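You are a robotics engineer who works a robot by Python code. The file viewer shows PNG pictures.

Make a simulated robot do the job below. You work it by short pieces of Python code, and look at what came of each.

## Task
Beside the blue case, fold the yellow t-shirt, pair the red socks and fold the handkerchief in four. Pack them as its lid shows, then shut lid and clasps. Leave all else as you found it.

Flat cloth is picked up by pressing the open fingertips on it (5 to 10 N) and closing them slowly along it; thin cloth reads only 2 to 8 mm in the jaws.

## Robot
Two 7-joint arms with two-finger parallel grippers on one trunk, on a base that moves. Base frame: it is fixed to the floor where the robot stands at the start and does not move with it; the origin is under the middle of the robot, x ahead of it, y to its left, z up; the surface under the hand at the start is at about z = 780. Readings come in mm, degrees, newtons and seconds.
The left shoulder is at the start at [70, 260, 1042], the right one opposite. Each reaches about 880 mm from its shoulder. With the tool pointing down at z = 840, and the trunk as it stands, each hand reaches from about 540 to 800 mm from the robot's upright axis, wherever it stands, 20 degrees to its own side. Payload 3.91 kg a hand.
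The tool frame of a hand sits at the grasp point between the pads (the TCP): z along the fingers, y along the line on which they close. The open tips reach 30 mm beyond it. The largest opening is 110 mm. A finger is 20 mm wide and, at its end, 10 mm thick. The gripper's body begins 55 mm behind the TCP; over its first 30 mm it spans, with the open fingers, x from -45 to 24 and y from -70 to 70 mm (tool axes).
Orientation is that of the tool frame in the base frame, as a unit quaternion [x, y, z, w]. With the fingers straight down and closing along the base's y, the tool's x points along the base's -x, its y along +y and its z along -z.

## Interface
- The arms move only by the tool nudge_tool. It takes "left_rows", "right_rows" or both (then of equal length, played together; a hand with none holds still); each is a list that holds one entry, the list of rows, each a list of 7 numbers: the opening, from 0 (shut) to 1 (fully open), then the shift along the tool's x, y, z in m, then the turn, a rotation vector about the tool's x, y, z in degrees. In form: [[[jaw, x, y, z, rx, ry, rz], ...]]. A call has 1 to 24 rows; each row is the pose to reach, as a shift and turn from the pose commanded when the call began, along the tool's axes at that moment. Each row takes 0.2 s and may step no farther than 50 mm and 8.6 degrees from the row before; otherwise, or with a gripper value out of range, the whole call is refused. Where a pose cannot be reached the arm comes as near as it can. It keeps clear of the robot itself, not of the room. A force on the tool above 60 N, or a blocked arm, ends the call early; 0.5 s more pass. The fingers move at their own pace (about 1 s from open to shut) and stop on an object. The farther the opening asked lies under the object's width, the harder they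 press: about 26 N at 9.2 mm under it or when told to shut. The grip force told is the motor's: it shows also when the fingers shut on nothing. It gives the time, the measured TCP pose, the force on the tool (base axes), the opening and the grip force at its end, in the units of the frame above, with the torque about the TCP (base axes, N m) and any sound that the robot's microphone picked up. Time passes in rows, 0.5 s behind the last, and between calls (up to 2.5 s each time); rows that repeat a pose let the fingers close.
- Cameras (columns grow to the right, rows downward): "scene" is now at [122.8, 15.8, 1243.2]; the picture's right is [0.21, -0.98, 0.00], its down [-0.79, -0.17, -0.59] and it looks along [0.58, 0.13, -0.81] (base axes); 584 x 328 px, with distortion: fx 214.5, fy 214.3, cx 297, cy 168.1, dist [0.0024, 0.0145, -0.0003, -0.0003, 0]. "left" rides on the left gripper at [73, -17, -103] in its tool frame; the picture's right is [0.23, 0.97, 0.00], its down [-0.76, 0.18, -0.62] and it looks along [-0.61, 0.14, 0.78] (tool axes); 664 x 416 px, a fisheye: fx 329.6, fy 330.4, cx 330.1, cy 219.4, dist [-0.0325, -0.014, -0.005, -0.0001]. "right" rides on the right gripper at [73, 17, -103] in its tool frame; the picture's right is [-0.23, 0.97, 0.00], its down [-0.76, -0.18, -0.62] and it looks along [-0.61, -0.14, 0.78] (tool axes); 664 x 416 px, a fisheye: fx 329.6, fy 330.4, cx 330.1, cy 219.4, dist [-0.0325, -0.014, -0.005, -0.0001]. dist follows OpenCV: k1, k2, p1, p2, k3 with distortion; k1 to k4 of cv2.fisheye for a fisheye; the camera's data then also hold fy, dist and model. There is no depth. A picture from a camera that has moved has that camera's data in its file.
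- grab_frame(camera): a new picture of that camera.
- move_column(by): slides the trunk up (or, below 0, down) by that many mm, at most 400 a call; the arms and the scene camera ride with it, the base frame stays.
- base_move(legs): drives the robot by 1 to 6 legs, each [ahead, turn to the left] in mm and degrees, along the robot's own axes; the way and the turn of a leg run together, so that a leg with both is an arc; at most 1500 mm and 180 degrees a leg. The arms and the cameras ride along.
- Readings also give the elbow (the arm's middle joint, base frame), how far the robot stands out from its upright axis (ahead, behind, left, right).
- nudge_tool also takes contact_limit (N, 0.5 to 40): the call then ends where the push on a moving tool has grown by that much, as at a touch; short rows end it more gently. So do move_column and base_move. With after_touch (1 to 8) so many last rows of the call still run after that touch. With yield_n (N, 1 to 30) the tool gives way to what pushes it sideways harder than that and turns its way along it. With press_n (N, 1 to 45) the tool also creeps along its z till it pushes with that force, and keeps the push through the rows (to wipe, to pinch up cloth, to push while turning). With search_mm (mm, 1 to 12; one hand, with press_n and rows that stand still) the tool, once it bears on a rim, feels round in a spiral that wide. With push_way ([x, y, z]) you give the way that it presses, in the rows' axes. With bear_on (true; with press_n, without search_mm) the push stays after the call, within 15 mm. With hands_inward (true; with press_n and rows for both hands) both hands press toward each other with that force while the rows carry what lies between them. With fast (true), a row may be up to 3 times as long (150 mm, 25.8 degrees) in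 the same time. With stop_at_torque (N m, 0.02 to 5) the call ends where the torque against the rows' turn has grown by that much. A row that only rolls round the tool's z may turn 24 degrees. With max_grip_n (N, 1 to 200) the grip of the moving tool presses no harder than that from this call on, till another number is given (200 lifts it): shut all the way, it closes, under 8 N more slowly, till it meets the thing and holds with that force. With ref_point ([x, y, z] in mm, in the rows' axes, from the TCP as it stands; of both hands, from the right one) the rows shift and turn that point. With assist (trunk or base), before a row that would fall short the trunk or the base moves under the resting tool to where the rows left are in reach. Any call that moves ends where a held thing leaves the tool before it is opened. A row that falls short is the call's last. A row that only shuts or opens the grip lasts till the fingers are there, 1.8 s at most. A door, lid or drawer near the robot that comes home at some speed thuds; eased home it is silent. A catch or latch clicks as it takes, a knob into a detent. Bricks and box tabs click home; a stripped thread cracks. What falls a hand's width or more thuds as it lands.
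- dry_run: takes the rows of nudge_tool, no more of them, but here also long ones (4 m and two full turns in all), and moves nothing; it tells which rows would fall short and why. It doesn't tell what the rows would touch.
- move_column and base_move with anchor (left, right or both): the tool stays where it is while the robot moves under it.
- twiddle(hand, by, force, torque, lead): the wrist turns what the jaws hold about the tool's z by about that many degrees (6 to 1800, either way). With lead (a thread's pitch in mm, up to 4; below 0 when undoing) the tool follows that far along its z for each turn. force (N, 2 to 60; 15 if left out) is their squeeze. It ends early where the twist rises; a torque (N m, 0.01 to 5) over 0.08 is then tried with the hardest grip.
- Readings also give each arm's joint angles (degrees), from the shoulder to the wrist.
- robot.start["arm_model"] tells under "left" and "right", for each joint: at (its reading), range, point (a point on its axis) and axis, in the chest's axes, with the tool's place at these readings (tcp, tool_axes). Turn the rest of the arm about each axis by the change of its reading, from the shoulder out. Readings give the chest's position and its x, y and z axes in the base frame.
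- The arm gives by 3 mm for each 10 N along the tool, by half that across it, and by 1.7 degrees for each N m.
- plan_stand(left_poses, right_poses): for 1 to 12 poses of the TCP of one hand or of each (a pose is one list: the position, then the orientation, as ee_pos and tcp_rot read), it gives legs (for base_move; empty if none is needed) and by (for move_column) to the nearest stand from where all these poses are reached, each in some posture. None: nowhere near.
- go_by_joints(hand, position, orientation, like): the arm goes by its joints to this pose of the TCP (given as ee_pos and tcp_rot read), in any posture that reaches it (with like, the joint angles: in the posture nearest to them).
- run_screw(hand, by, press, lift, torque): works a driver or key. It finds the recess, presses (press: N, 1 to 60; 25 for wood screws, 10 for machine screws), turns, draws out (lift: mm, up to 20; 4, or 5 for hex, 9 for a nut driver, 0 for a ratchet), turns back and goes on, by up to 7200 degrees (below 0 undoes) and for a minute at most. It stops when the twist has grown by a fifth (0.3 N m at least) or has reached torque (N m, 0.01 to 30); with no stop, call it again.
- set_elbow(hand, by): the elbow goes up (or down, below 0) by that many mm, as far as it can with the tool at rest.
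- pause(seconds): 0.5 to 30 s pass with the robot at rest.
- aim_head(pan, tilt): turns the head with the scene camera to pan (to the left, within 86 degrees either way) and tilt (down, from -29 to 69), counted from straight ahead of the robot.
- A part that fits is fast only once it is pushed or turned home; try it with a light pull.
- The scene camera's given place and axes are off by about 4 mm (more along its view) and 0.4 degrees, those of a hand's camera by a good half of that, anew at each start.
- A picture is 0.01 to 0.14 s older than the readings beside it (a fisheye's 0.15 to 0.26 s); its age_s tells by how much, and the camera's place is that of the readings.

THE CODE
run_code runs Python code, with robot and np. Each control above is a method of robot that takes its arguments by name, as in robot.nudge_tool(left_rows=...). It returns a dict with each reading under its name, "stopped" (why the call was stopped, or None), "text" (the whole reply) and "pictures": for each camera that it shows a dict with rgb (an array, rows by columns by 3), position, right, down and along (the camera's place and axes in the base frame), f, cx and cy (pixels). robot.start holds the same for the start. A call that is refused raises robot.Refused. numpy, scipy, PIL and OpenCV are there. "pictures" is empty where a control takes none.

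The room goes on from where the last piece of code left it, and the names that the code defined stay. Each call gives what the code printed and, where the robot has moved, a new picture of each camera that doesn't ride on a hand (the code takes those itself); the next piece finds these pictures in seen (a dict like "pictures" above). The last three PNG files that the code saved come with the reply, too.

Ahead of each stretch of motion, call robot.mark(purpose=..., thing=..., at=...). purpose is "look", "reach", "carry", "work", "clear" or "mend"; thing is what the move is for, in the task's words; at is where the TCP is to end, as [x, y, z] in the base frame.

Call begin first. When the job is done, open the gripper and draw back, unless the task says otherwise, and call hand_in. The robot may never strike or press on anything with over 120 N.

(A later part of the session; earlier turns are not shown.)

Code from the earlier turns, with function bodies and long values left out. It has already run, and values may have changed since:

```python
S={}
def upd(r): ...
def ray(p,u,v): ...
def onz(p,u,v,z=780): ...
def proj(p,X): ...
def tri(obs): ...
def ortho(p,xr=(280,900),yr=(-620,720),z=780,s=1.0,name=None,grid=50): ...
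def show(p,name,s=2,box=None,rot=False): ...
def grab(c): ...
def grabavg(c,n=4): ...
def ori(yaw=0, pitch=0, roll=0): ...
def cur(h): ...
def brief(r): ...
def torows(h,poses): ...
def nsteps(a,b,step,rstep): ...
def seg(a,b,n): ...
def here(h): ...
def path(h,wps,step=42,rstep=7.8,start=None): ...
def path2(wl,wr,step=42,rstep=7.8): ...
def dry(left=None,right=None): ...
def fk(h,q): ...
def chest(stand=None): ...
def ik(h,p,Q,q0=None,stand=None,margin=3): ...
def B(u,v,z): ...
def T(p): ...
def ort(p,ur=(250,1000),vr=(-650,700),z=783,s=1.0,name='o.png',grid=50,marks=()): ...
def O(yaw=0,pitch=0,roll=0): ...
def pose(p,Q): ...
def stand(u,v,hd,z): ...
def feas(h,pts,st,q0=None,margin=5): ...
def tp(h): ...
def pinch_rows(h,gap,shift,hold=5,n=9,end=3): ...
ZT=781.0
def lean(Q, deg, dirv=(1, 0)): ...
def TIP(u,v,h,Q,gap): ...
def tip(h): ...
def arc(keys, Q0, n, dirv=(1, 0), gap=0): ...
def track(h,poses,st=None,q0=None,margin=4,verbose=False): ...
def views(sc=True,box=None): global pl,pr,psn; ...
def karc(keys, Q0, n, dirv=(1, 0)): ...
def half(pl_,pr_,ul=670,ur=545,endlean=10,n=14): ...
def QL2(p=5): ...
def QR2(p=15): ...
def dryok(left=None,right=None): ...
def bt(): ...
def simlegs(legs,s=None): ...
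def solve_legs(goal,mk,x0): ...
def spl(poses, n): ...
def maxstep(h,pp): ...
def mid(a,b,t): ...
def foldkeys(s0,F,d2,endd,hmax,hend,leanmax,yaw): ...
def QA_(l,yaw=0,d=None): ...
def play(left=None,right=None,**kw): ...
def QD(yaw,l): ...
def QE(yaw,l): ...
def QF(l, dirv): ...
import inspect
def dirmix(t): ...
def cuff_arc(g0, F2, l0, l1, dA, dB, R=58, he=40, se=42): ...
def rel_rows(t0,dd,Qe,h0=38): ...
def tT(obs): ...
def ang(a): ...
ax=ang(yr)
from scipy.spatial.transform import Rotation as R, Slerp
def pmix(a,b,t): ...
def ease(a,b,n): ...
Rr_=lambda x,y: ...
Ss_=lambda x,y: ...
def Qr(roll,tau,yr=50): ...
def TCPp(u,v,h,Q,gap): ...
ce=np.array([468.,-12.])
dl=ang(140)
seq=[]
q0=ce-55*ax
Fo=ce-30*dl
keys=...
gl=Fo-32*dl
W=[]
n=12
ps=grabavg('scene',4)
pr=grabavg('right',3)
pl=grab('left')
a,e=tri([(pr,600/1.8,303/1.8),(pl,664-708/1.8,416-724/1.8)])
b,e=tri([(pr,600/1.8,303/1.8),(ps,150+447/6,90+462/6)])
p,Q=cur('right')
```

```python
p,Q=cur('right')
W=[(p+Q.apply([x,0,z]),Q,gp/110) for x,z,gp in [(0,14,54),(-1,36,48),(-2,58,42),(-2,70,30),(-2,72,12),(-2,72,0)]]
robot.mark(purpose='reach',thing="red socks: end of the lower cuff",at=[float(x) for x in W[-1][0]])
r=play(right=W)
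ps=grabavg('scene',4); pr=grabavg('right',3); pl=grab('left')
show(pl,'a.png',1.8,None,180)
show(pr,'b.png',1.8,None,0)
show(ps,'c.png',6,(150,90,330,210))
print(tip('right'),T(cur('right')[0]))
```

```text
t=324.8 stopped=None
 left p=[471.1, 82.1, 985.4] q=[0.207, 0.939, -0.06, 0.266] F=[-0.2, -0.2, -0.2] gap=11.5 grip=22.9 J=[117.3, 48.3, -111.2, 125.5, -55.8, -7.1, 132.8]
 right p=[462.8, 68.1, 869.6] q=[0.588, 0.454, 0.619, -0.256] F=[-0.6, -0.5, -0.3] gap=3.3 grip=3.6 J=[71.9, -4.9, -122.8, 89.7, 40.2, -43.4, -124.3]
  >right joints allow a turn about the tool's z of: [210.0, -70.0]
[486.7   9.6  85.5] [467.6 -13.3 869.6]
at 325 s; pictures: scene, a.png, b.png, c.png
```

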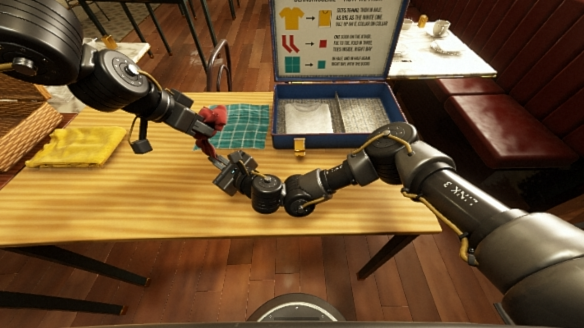

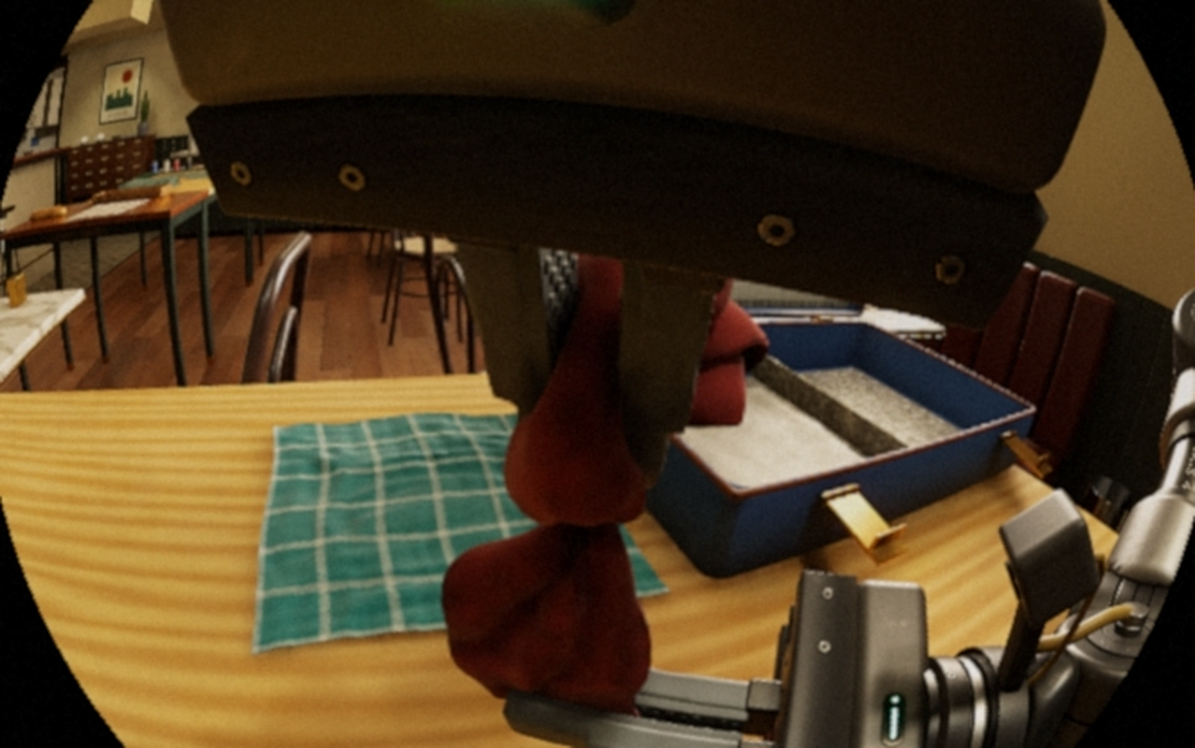

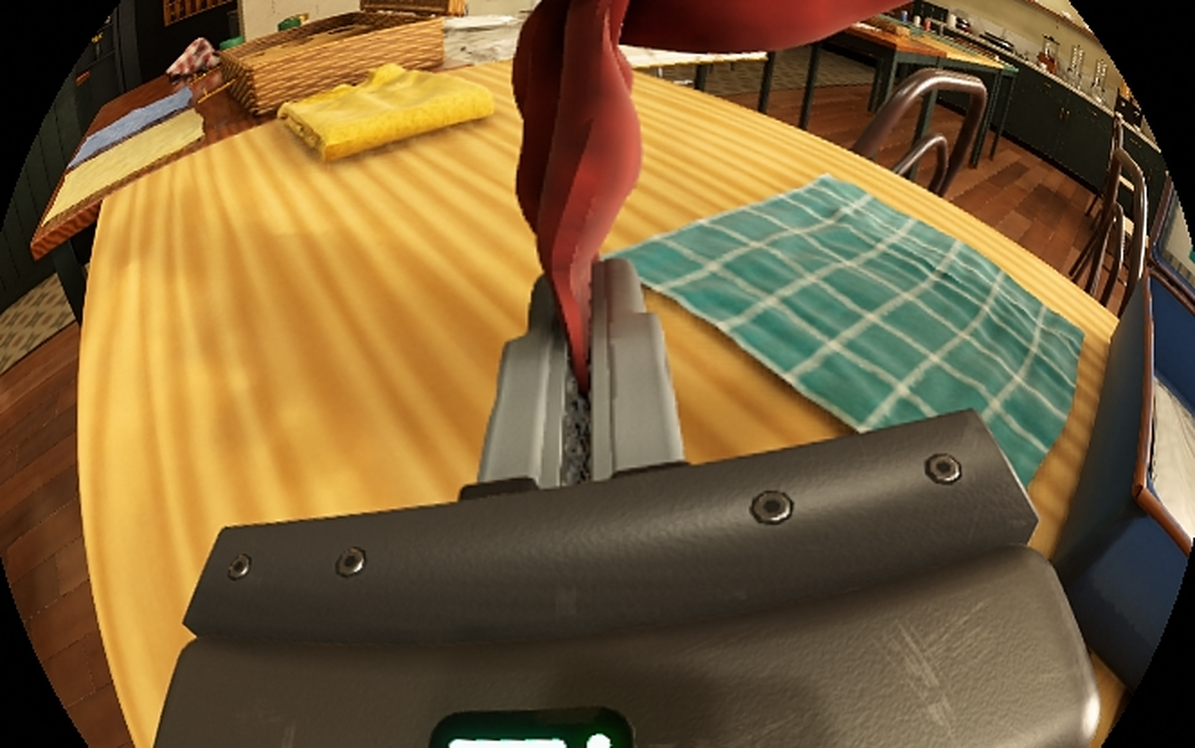

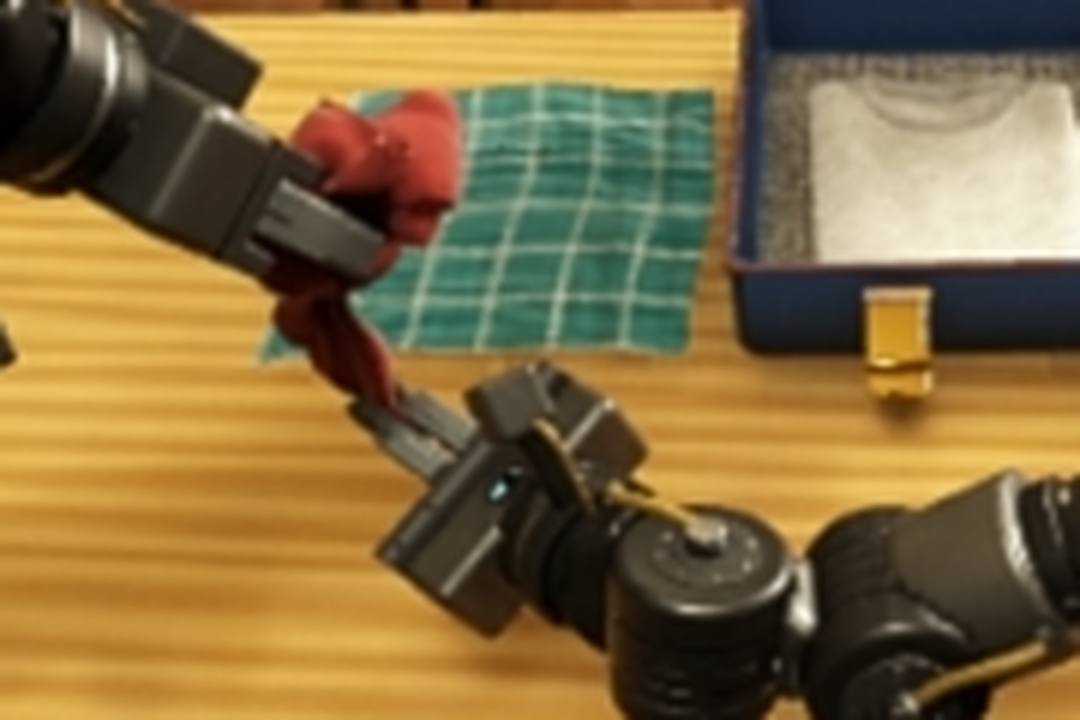

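```python
def hand_pts(h,pose,step=10):
    p,Q=pose[0],pose[1]; gap=pose[2]*110
    P=[]
    for x in np.linspace(-45,24,5):
        for y in np.linspace(-70,70,9):
            for z in (-55,-70,-85): P.append((x,y,z))
    cy=-17 if h=='left' else 17
    for dx in (-20,0,20):
        for dy in (-20,0,20):
            for dz in (-22,0,14): P.append((73+dx,cy+dy,-103+dz))
    for z in (-110,-140,-170,-200):
        for a in np.linspace(0,2*np.pi,10,endpoint=False): P.append((42*np.cos(a),42*np.sin(a),z))
    for sg in (-1,1):
        for z in (30,15,0,-20,-40):
            for x in (-10,10):
                for t in (0,10 if z>5 else 14): P.append((x,sg*(gap/2+t),z))
    return p+Q.apply(np.array(P))
from scipy.spatial import cKDTree
def hh(a,b): return cKDTree(hand_pts('left',a)).query(hand_pts('right',b))[0].min()
def low(h,a): return hand_pts(h,a)[:,2].min()-ZT
def CUF(q,h,ro,ta,gap=0,yr=50):
    Q=Qr(ro,ta,yr); return (B(q[0],q[1],ZT+h)-Q.apply([0,0,20]),Q,gap/110.)
G=np.array([474.,-46.]); L0=tip('left'); dl0=ang(145)
n=18; Wl=[];Wr=[]
for i in range(1,n+1):
    t=i/n; e=0.6*t+0.4*(0.5-0.5*np.cos(np.pi*t))
    th=np.radians(-80+(39+80)*e); Rr2=94
    hc=86.5+(64-86.5)*e**2.5+10*np.sin(np.pi*e)
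    hl=hc-Rr2*np.sin(th)
    Lq=L0[:2]+(G-L0[:2])*e
    d=ang(145-5*e)
    Wl.append(TIP(Lq[0],Lq[1],hl,QF(32-47*min(1,e*1.3),d),0))
    Wr.append(CUF(Lq+Rr2*np.cos(th)*dl+2*ax,hc,-195+140*e,6+10*e))
    print(i,round(hl),round(hc),round(hh(Wl[-1],Wr[-1])),round(low('right',Wr[-1])))
print(dryok(left=Wl,right=Wr))
K2=[(66,70,-40,16),(52,80,-15,16),(32,80,10,16),(10,72,40,18),(-10,58,65,20),(-22,47,85,22),(-50,47,85,22)]
W3=[CUF(G+s*dl+2*ax,h,ro,ta) for s,h,ro,ta in K2]
print([round(low('right',w)) for w in W3])
print(track('right',Wr+W3))
```

```text
1 179 88 57 40
2 178 89 55 48
3 175 90 53 52
4 172 92 51 46
5 166 93 49 40
6 159 93 48 34
7 150 94 48 30
8 139 94 48 27
9 125 93 49 25
10 111 91 50 25
11 96 88 51 27
12 80 85 46 29
13 65 82 40 31
14 50 78 33 26
15 36 74 25 22
16 24 71 17 19
17 14 67 16 17
18 5 64 13 14
(True, '')
[9, 14, 22, 35, 15, 9, 9]
([0, 0, 0, 0, 0, 0, 0, 0, 0, 0, 0, 0, 0, 0, 0, 0, 0, 0, 0, 0, 0, 0, 0, 0, 0], array([ 15. , -18.1, -20.8,  95.3, -30.3, -50. ,  88.4]))
at 325 s; pictures: scene
```

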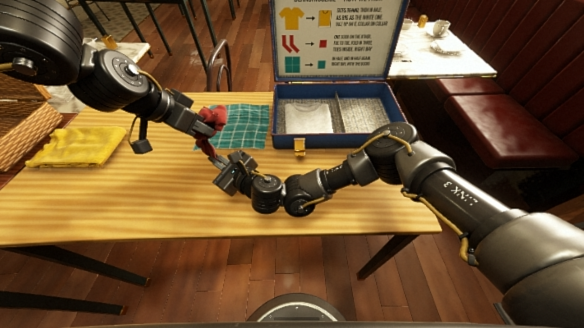

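```python
robot.mark(purpose='carry',thing="red socks: set the bundle down, lower cuff held up",at=[float(x) for x in Wl[-1][0]])
r=play(left=Wl,right=Wr)
print(tip('left'),T(np.array(S['right_elbow'])))
ps=grabavg('scene',4); pr=grabavg('right',3); pl=grab('left')
show(pl,'a.png',1.8,None,180)
show(pr,'b.png',1.8,None,180)
show(ps,'c.png',6,(170,100,350,220))
```

```text
t=331.3 stopped=None
 left p=[481.5, 33.4, 816.6] q=[0.256, 0.958, 0.037, -0.125] F=[-0.1, 0.6, 2.8] gap=11.5 grip=23.4 J=[101.5, 9.9, -126.7, 85.1, -69.4, 22.3, 122.7]
 right p=[403.0, 58.6, 850.6] q=[0.674, -0.43, -0.026, -0.601] F=[-0.5, -0.2, -0.3] gap=3.3 grip=3.9 J=[31.1, -2.8, -74.4, 100.7, 14.2, -46.3, -31.0]
  >left joints allow a turn about the tool's z of: [300.0, -50.0]
  >right joints allow a turn about the tool's z of: [30.0, -230.0]
[474.2 -45.6   6.6] [ 219.8 -440.9  816. ]
at 332 s; pictures: scene, a.png, b.png, c.png
```

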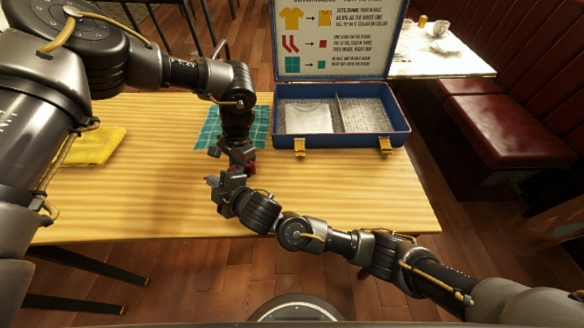

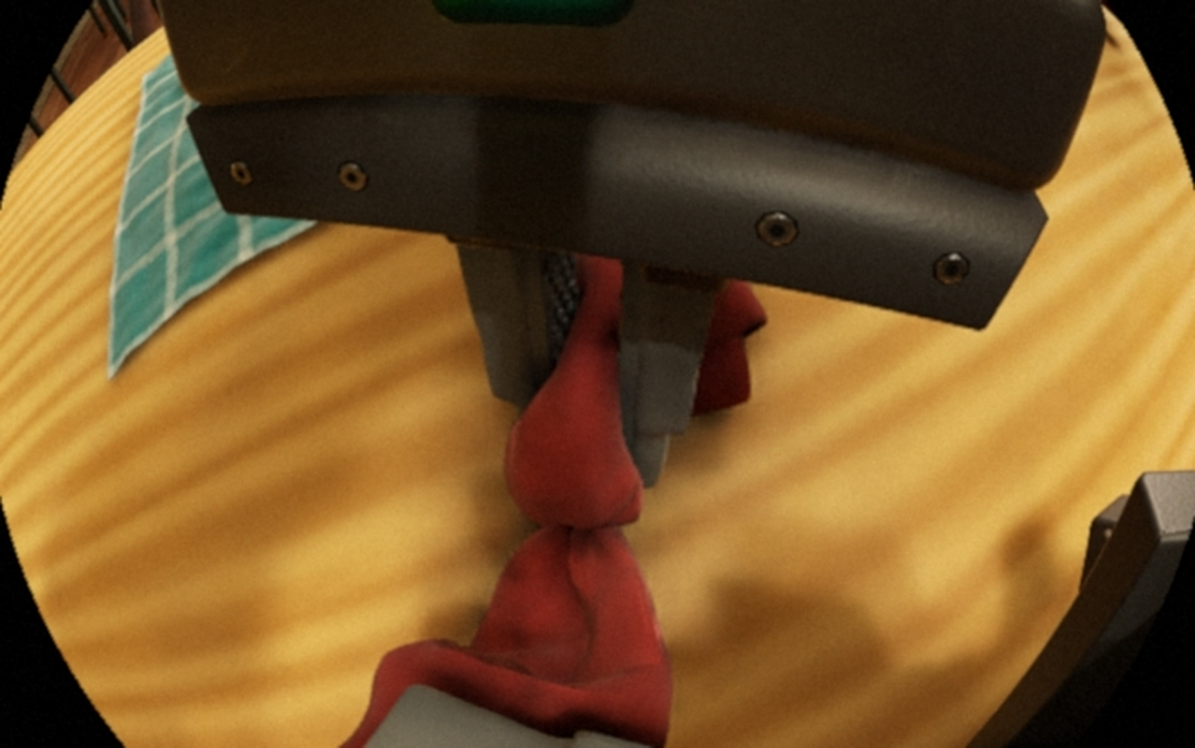

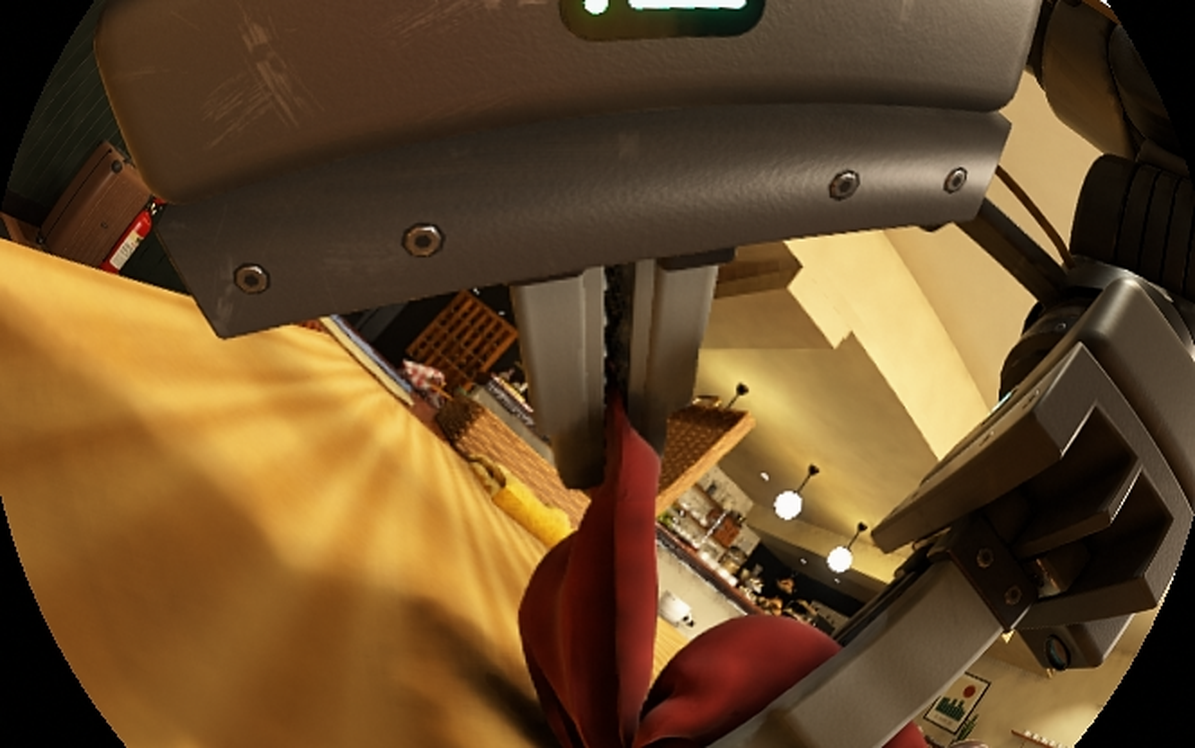

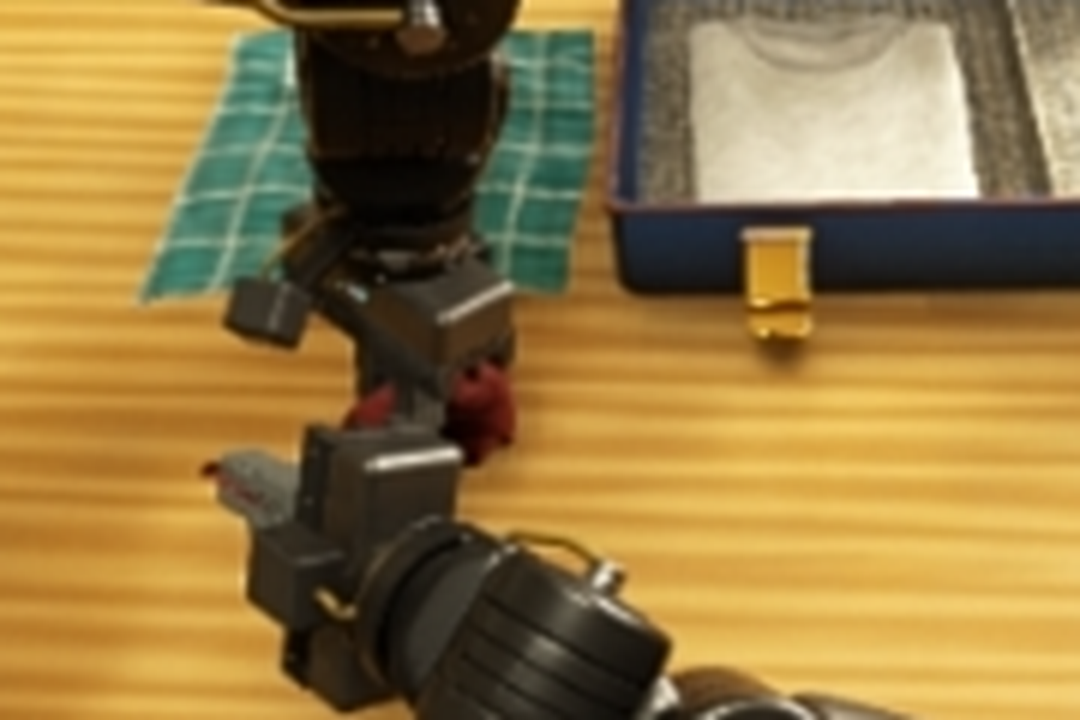

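```python
Ql=QF(-15,dl)
q=G+35*dl+45*ax
W=[TIP(G[0],G[1],6,Ql,g_) for g_ in (26,42,58,68)]+spl([TIP(G[0],G[1],6,Ql,68),TIP(G[0]+6,G[1]-4,45,Ql,72),TIP(G[0]+6,G[1]+12,105,QF(-8,dl),72),TIP(q[0],q[1],160,QF(5,dl),72)],6)
print([round(hh(w,here('right'))) for w in W], dryok(left=W))
robot.mark(purpose='clear',thing="red socks: left hand lets go of the bundle",at=[float(x) for x in W[-1][0]])
r=play(left=W)
robot.mark(purpose='work',thing="red socks: raise the right elbow clear of the table before the fold",at=[float(x) for x in cur('right')[0]])
r=robot.set_elbow(hand='right',by=200); upd(r); brief(r)
print(T(np.array(S['right_elbow'])),tip('right'))
ps=grabavg('scene',4); pr=grabavg('right',3); pl=grab('left')
show(pl,'a.png',1.8,None,0)
show(pr,'b.png',1.8,None,180)
ort(pl,(380,580),(-140,60),800,4,'c.png',grid=20)
```

```text
[13, 13, 13, 13, 15, 20, 22, 23, 35, 50] (True, '')
t=342.8 stopped=None
 left p=[464.9, 96.0, 969.2] q=[0.26, 0.965, -0.014, 0.041] F=[-0.1, -0.2, -0.2] gap=72.1 grip=0.0 J=[119.8, 34.2, -117.3, 109.2, -68.4, 17.4, 124.3]
 right p=[403.3, 58.7, 850.5] q=[0.674, -0.429, -0.026, -0.601] F=[-0.4, 0.0, -0.3] gap=3.3 grip=3.0 J=[31.1, -2.8, -74.4, 100.7, 14.2, -46.3, -31.2]
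  >left joints allow a turn about the tool's z of: [300.0, -50.0]
t=344.6 stopped=None
 left p=[464.8, 96.4, 969.2] q=[0.26, 0.965, -0.014, 0.041] F=[-0.1, -0.3, -0.2] gap=72.1 grip=0.1 J=[119.8, 34.2, -117.4, 109.2, -68.4, 17.3, 124.3]
 right p=[402.7, 59.1, 850.9] q=[0.674, -0.429, -0.025, -0.601] F=[-0.5, -0.3, -0.4] gap=3.3 grip=3.4 J=[73.9, -6.8, -123.3, 99.9, 31.0, -56.7, 21.1]
[ 371.6 -420.9 1015. ] [425.4  10.3  61.6]
at 345 s; pictures: scene, a.png, b.png, c.png
```

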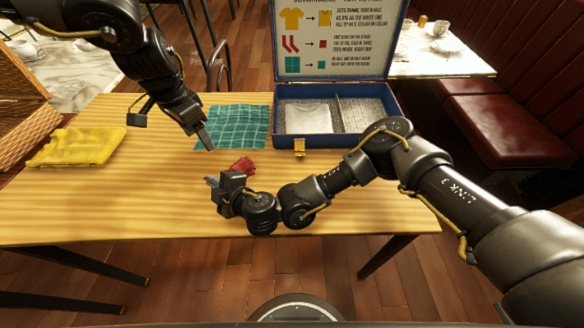

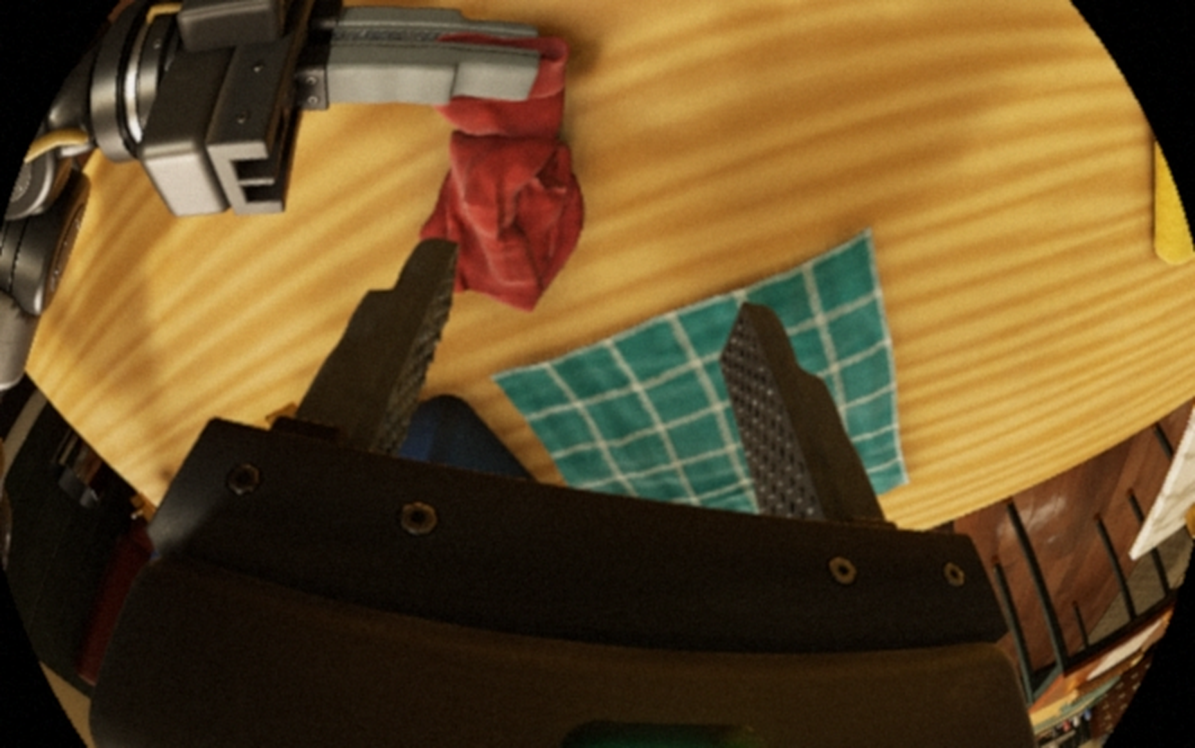

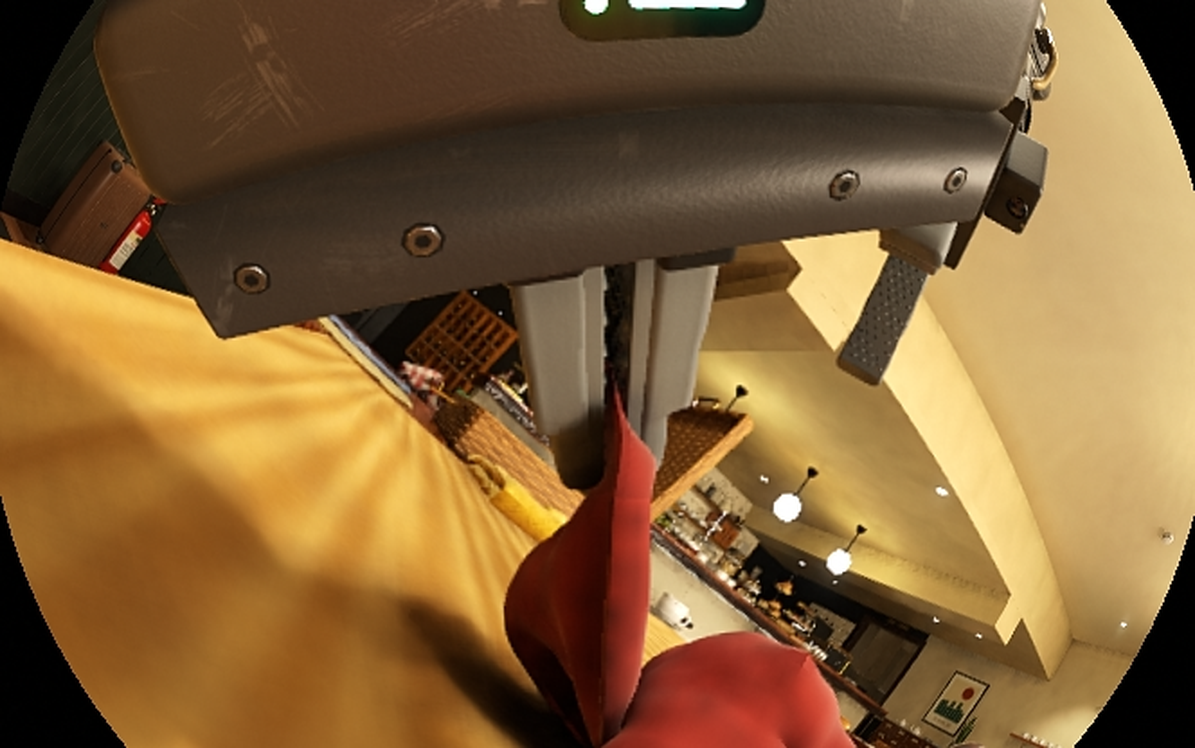

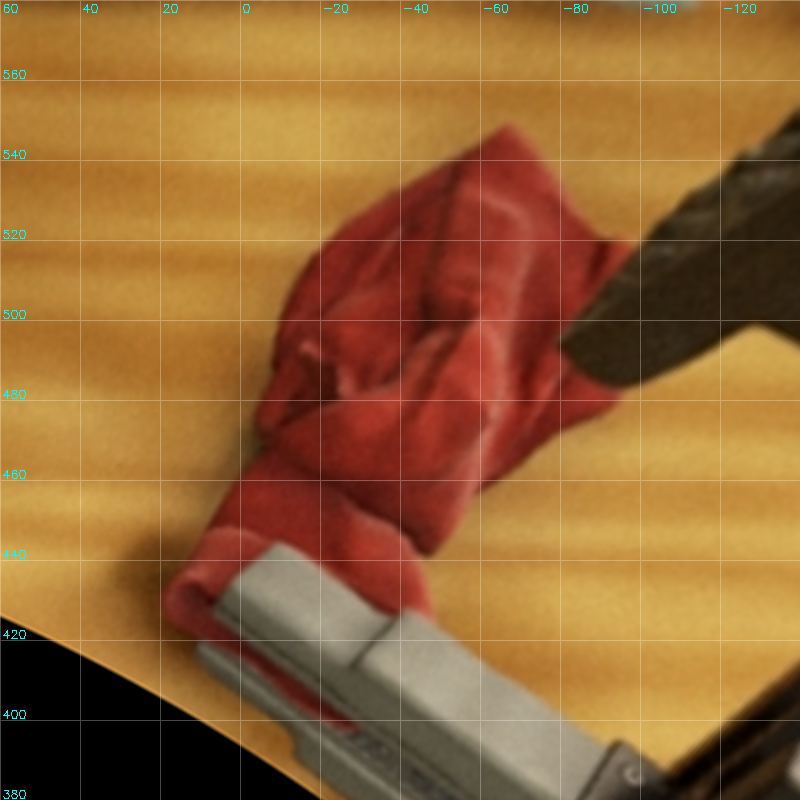

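```python
Fo=np.array([455.,-26.]); dl=ang(145)
def C2(s,h,ro,ta,gap=0,w=0,yr=52): return CUF(Fo+s*dl+w*ang(55),h,ro,ta,gap,yr)
Wa=spl([here('right'),C2(28,73,-25,17,w=-3),C2(8,77,5,17,w=-2)],8)
print([round(low('right',w)) for w in Wa],min(round(hh(here('left'),w)) for w in Wa),dryok(right=Wa))
robot.mark(purpose='work',thing="red socks: fold the lower cuff over the bundle",at=[float(x) for x in C2(-44,48,85,22)[0]])
r=play(right=Wa)
el=T(np.array(S['right_elbow'])); print(el)
Wb=spl([here('right'),C2(-14,71,35,18),C2(-32,59,62,20),C2(-44,49,83,22)],11)
print([round(low('right',w)) for w in Wb],min(round(hh(here('left'),w)) for w in Wb),dryok(right=Wb))
```

```text
[12, 10, 9, 9, 11, 14, 18, 20] 49 (True, '')
t=346.7 stopped=None
 left p=[464.8, 96.6, 969.1] q=[0.26, 0.965, -0.014, 0.041] F=[-0.1, -0.1, -0.2] gap=72.1 grip=0.1 J=[119.8, 34.2, -117.4, 109.2, -68.4, 17.3, 124.3]
 right p=[436.3, 37.6, 863.3] q=[-0.382, 0.706, 0.331, 0.497] F=[-0.5, -0.3, -0.4] gap=3.1 grip=3.2 J=[59.6, 4.6, -99.0, 102.2, 14.5, -47.3, 65.9]
  >right joints allow a turn about the tool's z of: [150.0, -290.0]
[ 342.  -490.8  938. ]
[20, 23, 27, 32, 28, 22, 17, 14, 12, 11, 10] 42 (True, '')
at 347 s; pictures: scene
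```

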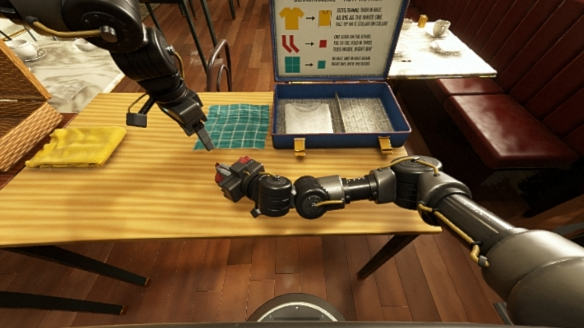

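```python
r=robot.set_elbow(hand='right',by=80); upd(r)
print(T(np.array(S['right_elbow'])),S['right_joint angles'])
ok=dryok(right=Wb); print(ok)
if ok[0]:
    r=play(right=Wb)
print(T(np.array(S['right_elbow'])))
ps=grabavg('scene',4); pr=grabavg('right',3); pl=grab('left')
show(pl,'a.png',1.8,None,0)
show(pr,'b.png',1.8,None,180)
ort(pl,(380,580),(-140,60),810,4,'c.png',grid=20)
```

```text
[ 378.9 -465.9 1022. ] [75.0, 0.3, -117.9, 101.9, 22.7, -50.0, 83.1]
(True, '')
t=350.8 stopped=None
 left p=[464.7, 96.5, 969.1] q=[0.26, 0.965, -0.014, 0.041] F=[-0.4, -0.6, -0.3] gap=72.1 grip=0.1 J=[119.7, 34.2, -117.4, 109.2, -68.4, 17.2, 124.3]
 right p=[483.5, 18.5, 837.9] q=[0.154, 0.816, 0.532, 0.166] F=[-0.5, -0.3, 0.0] gap=3.1 grip=3.2 J=[56.4, 8.0, -88.5, 97.1, -2.1, -41.5, 147.7]
  >right joints allow a turn about the tool's z of: [70.0, -360.0]
[ 333.  -512.6  926. ]
at 351 s; pictures: scene, a.png, b.png, c.png
```

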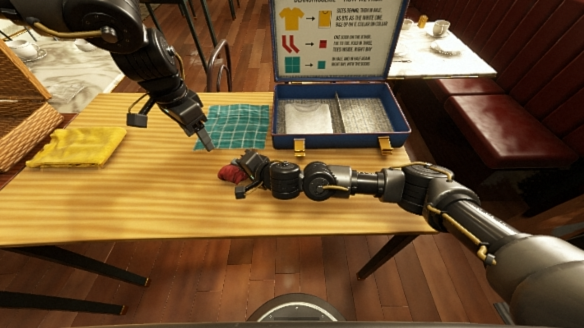

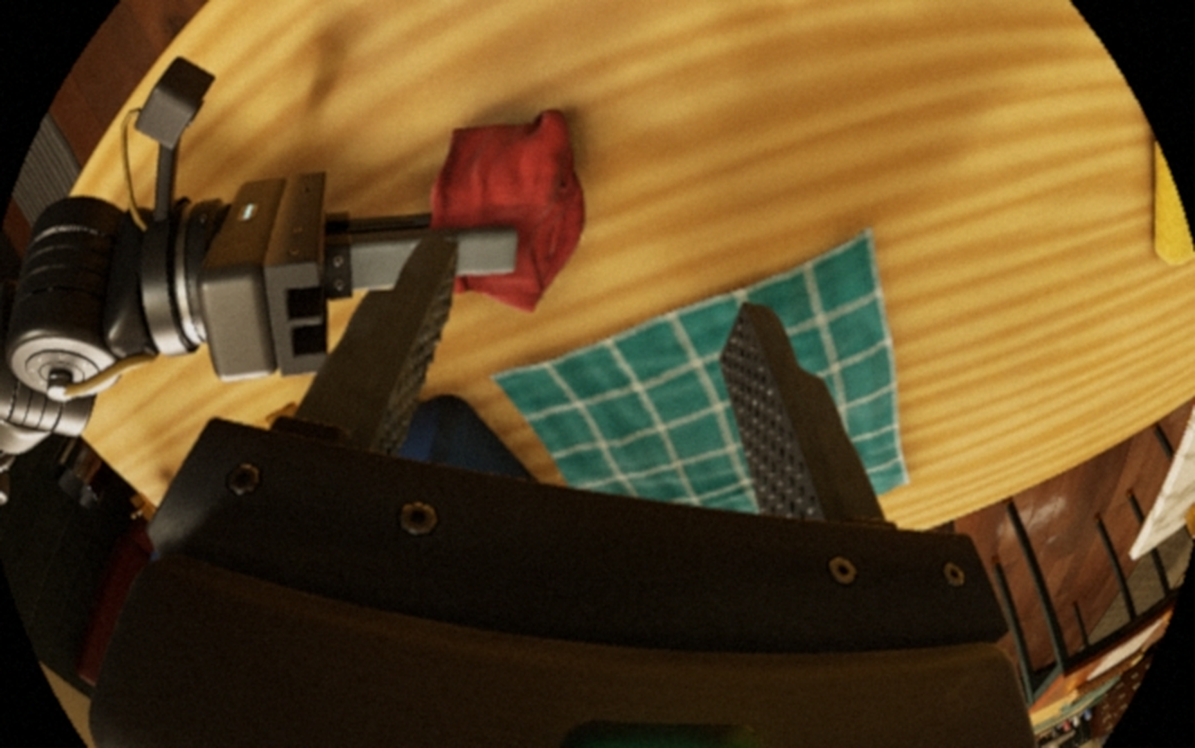

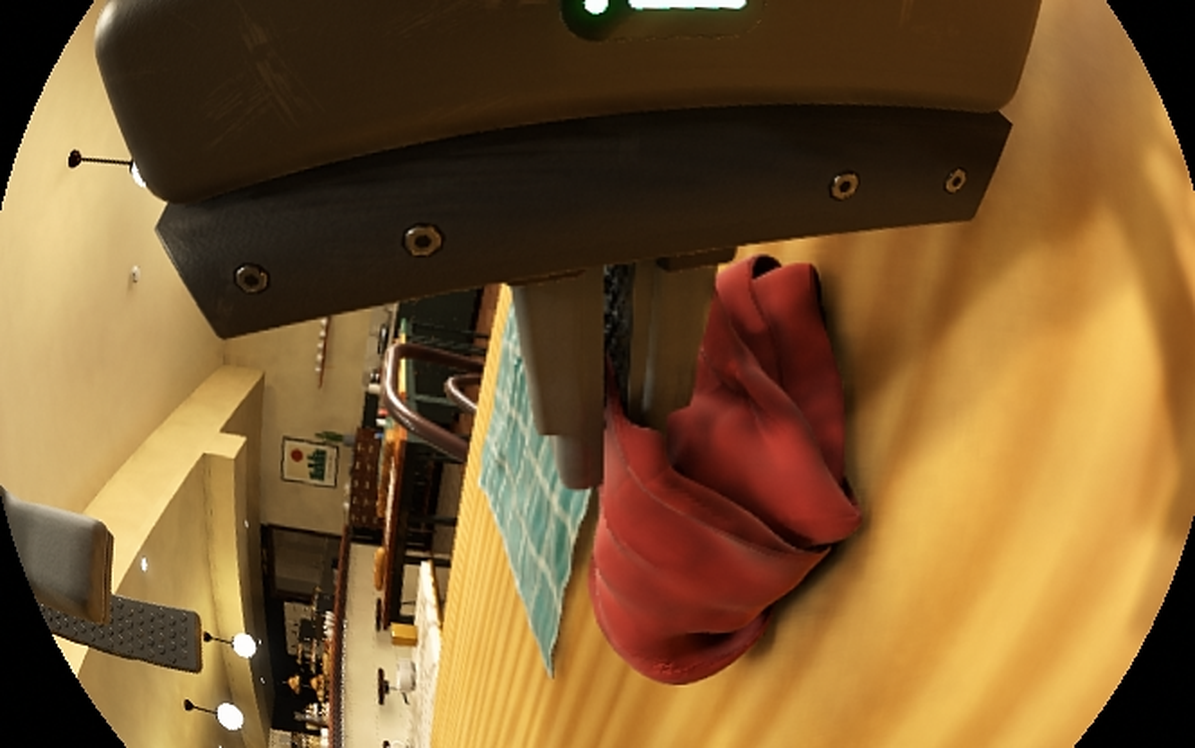

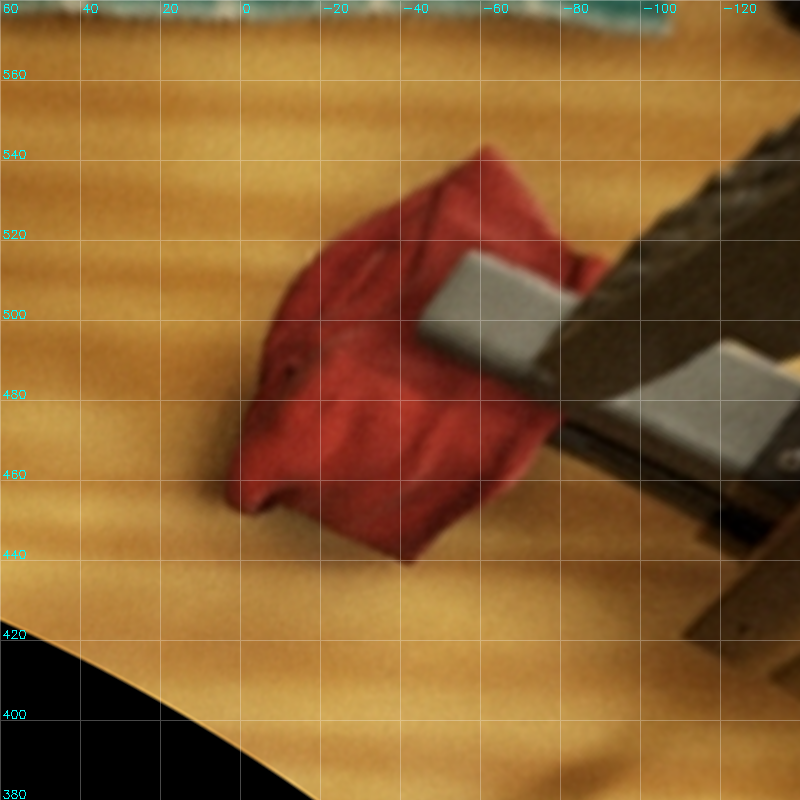

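```python
W=[C2(s,h,83,22,gp,w=w) for s,h,gp,w in [(-49,49,0,1),(-53,50,0,2),(-56,52,10,2),(-64,53,10,2),(-76,54,10,0),(-88,58,10,-8),(-95,72,14,-30),(-92,95,24,-60)]]
print([round(low('right',w)) for w in W],dryok(right=W))
robot.mark(purpose='clear',thing="red socks: let go of the lower cuff",at=[float(x) for x in W[-1][0]])
r=play(right=W)
ps=grabavg('scene',4); pr=grabavg('right',3); pl=grabavg('left',3)
show(pr,'b.png',1.8,None,180)
ort(pl,(380,580),(-140,60),805,4,'c.png',grid=20)
ort(ps,(380,580),(-140,60),800,4,'a.png',grid=20)
```

```text
[10, 11, 13, 14, 15, 19, 33, 56] (True, '')
t=353.5 stopped=None
 left p=[465.0, 97.0, 968.7] q=[0.26, 0.965, -0.014, 0.041] F=[-0.1, -0.1, -0.1] gap=72.1 grip=0.1 J=[119.7, 34.2, -117.4, 109.2, -68.3, 17.2, 124.3]
 right p=[502.3, -55.8, 883.3] q=[0.151, 0.815, 0.532, 0.17] F=[-0.6, -0.1, -0.3] gap=24.1 grip=0.0 J=[61.0, 19.7, -85.2, 109.6, -10.2, -41.9, 155.0]
  >right joints allow a turn about the tool's z of: [50.0, -360.0]
at 354 s; pictures: scene, b.png, c.png, a.png
```

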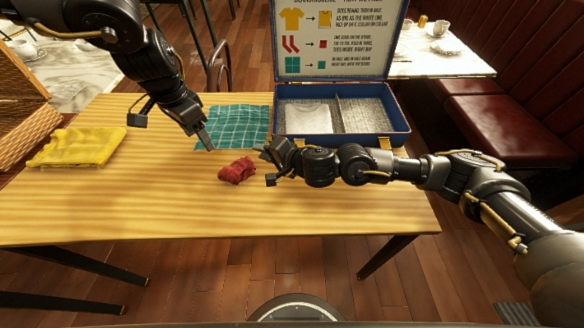

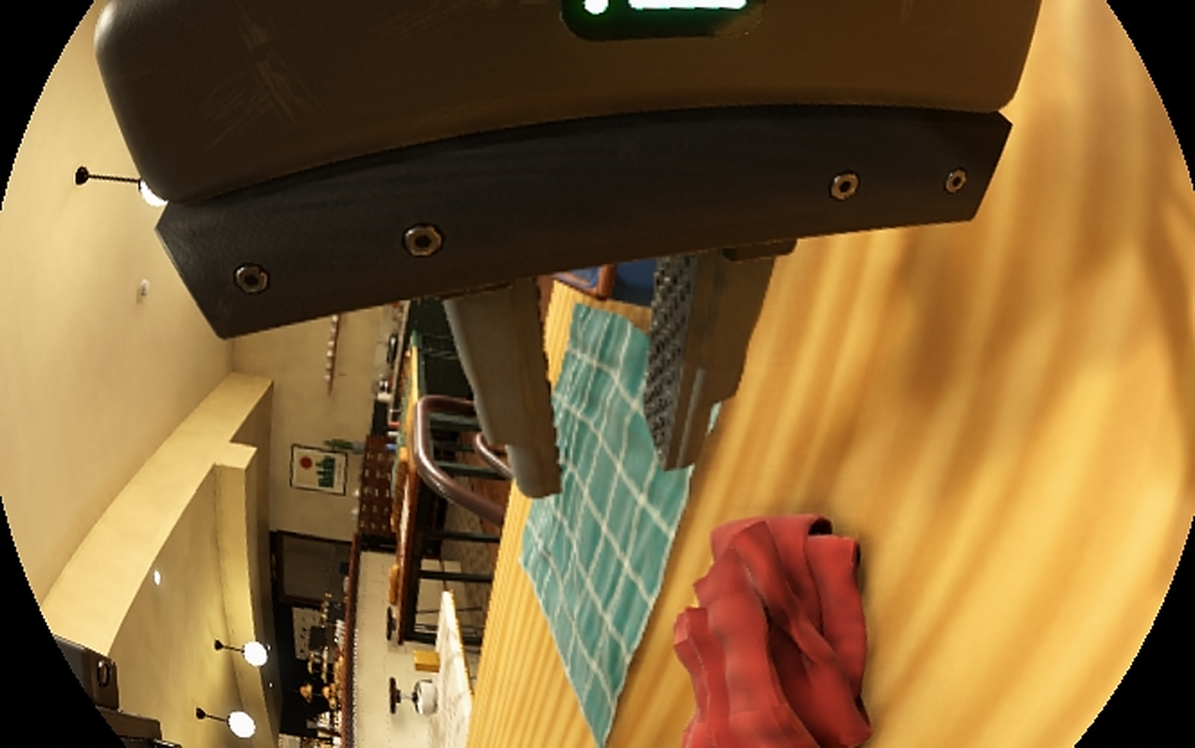

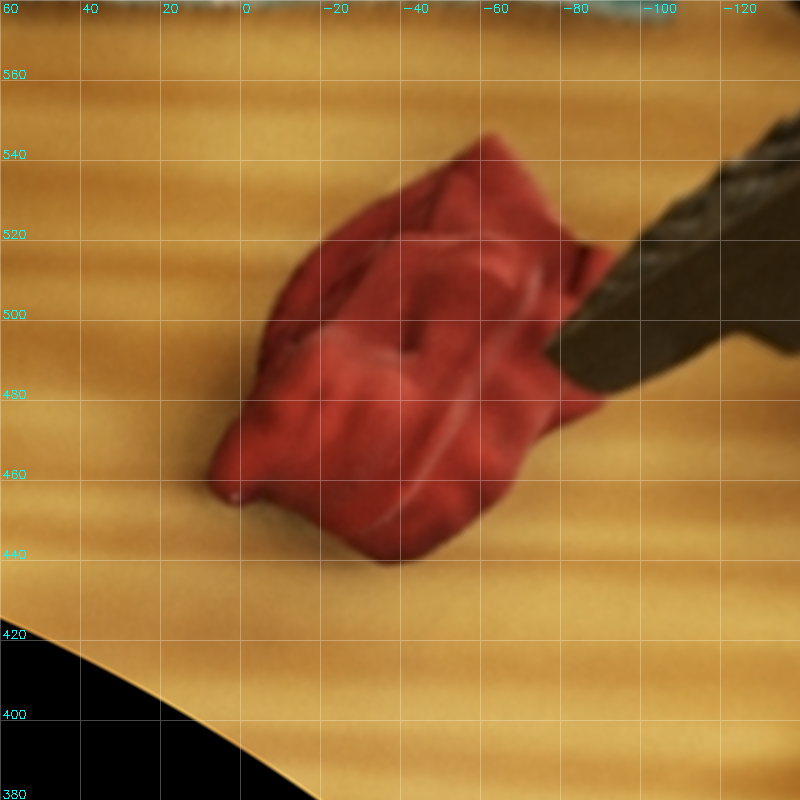

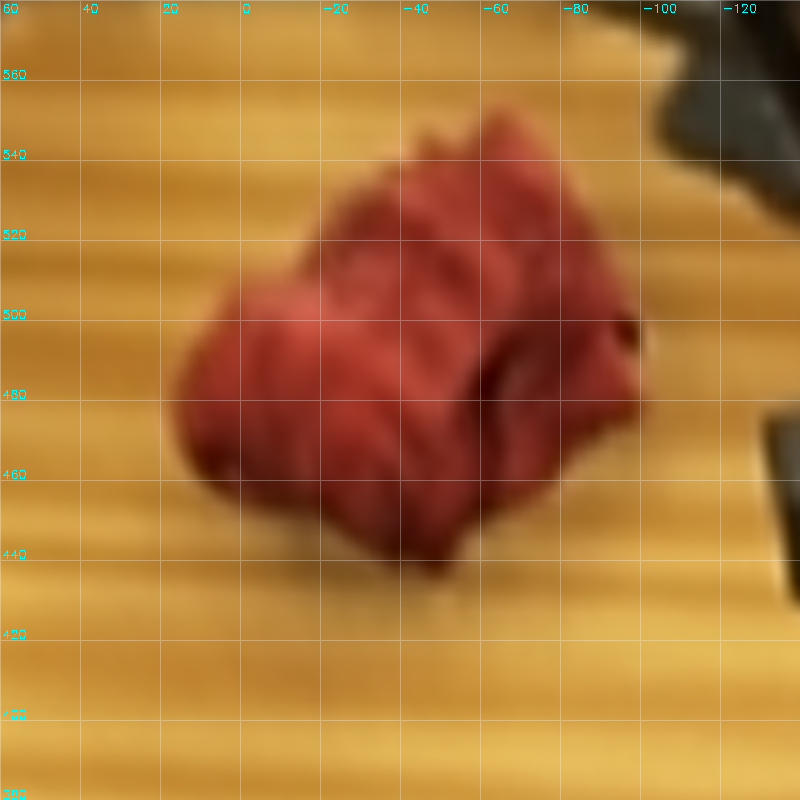

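```python
ps=grabavg('scene',6)
ort(ps,(540,900),(-180,180),783,2.8,'a.png',grid=20)
ort(pl,(540,900),(-180,180),783,2.8,'b.png',grid=20)
print(bt(), S['chest position'], S['trunk travel left (down, up)'], S['stands out'])
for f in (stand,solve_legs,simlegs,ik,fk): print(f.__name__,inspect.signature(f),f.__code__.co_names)
for h in ('left','right'): print([ (j['range']) for j in robot.start['arm_model'][h]['joints']] if 'joints' in robot.start['arm_model'][h] else robot.start['arm_model'][h])
```

```text
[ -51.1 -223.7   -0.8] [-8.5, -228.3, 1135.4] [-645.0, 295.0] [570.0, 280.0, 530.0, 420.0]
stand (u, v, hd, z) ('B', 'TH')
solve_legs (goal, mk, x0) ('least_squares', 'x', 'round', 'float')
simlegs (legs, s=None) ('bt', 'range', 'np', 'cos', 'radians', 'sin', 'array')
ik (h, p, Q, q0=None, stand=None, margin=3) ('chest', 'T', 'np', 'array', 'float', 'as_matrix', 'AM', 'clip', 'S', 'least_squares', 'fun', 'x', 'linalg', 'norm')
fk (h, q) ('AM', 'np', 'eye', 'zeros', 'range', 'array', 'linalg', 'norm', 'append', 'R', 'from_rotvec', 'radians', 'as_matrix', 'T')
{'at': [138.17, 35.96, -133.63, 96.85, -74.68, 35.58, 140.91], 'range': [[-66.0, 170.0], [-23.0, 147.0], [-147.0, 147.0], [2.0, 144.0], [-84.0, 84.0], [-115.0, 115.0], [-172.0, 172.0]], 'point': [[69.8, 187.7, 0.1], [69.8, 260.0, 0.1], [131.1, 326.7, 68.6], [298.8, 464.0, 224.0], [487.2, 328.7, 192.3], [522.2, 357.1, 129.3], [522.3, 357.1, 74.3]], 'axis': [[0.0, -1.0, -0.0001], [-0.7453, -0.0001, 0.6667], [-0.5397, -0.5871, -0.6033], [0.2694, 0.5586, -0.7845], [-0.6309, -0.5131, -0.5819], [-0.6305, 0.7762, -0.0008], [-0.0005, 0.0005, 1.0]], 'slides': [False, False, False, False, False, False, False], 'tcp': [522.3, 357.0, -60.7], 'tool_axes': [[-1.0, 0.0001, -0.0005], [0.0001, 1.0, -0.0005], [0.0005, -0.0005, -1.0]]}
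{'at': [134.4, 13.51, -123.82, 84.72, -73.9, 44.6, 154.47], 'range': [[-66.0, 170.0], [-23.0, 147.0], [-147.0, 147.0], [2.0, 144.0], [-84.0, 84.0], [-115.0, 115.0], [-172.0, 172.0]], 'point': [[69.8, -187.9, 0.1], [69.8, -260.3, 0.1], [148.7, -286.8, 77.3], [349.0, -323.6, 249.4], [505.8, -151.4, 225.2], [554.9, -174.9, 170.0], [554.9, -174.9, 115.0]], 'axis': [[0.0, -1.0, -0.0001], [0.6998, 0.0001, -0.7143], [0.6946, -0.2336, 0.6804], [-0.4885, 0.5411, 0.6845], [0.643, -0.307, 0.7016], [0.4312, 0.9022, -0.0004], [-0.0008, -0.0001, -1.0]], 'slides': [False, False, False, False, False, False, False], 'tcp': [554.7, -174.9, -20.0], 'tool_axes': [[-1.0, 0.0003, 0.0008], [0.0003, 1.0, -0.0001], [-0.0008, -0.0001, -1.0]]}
at 354 s; pictures: a.png, b.png
```

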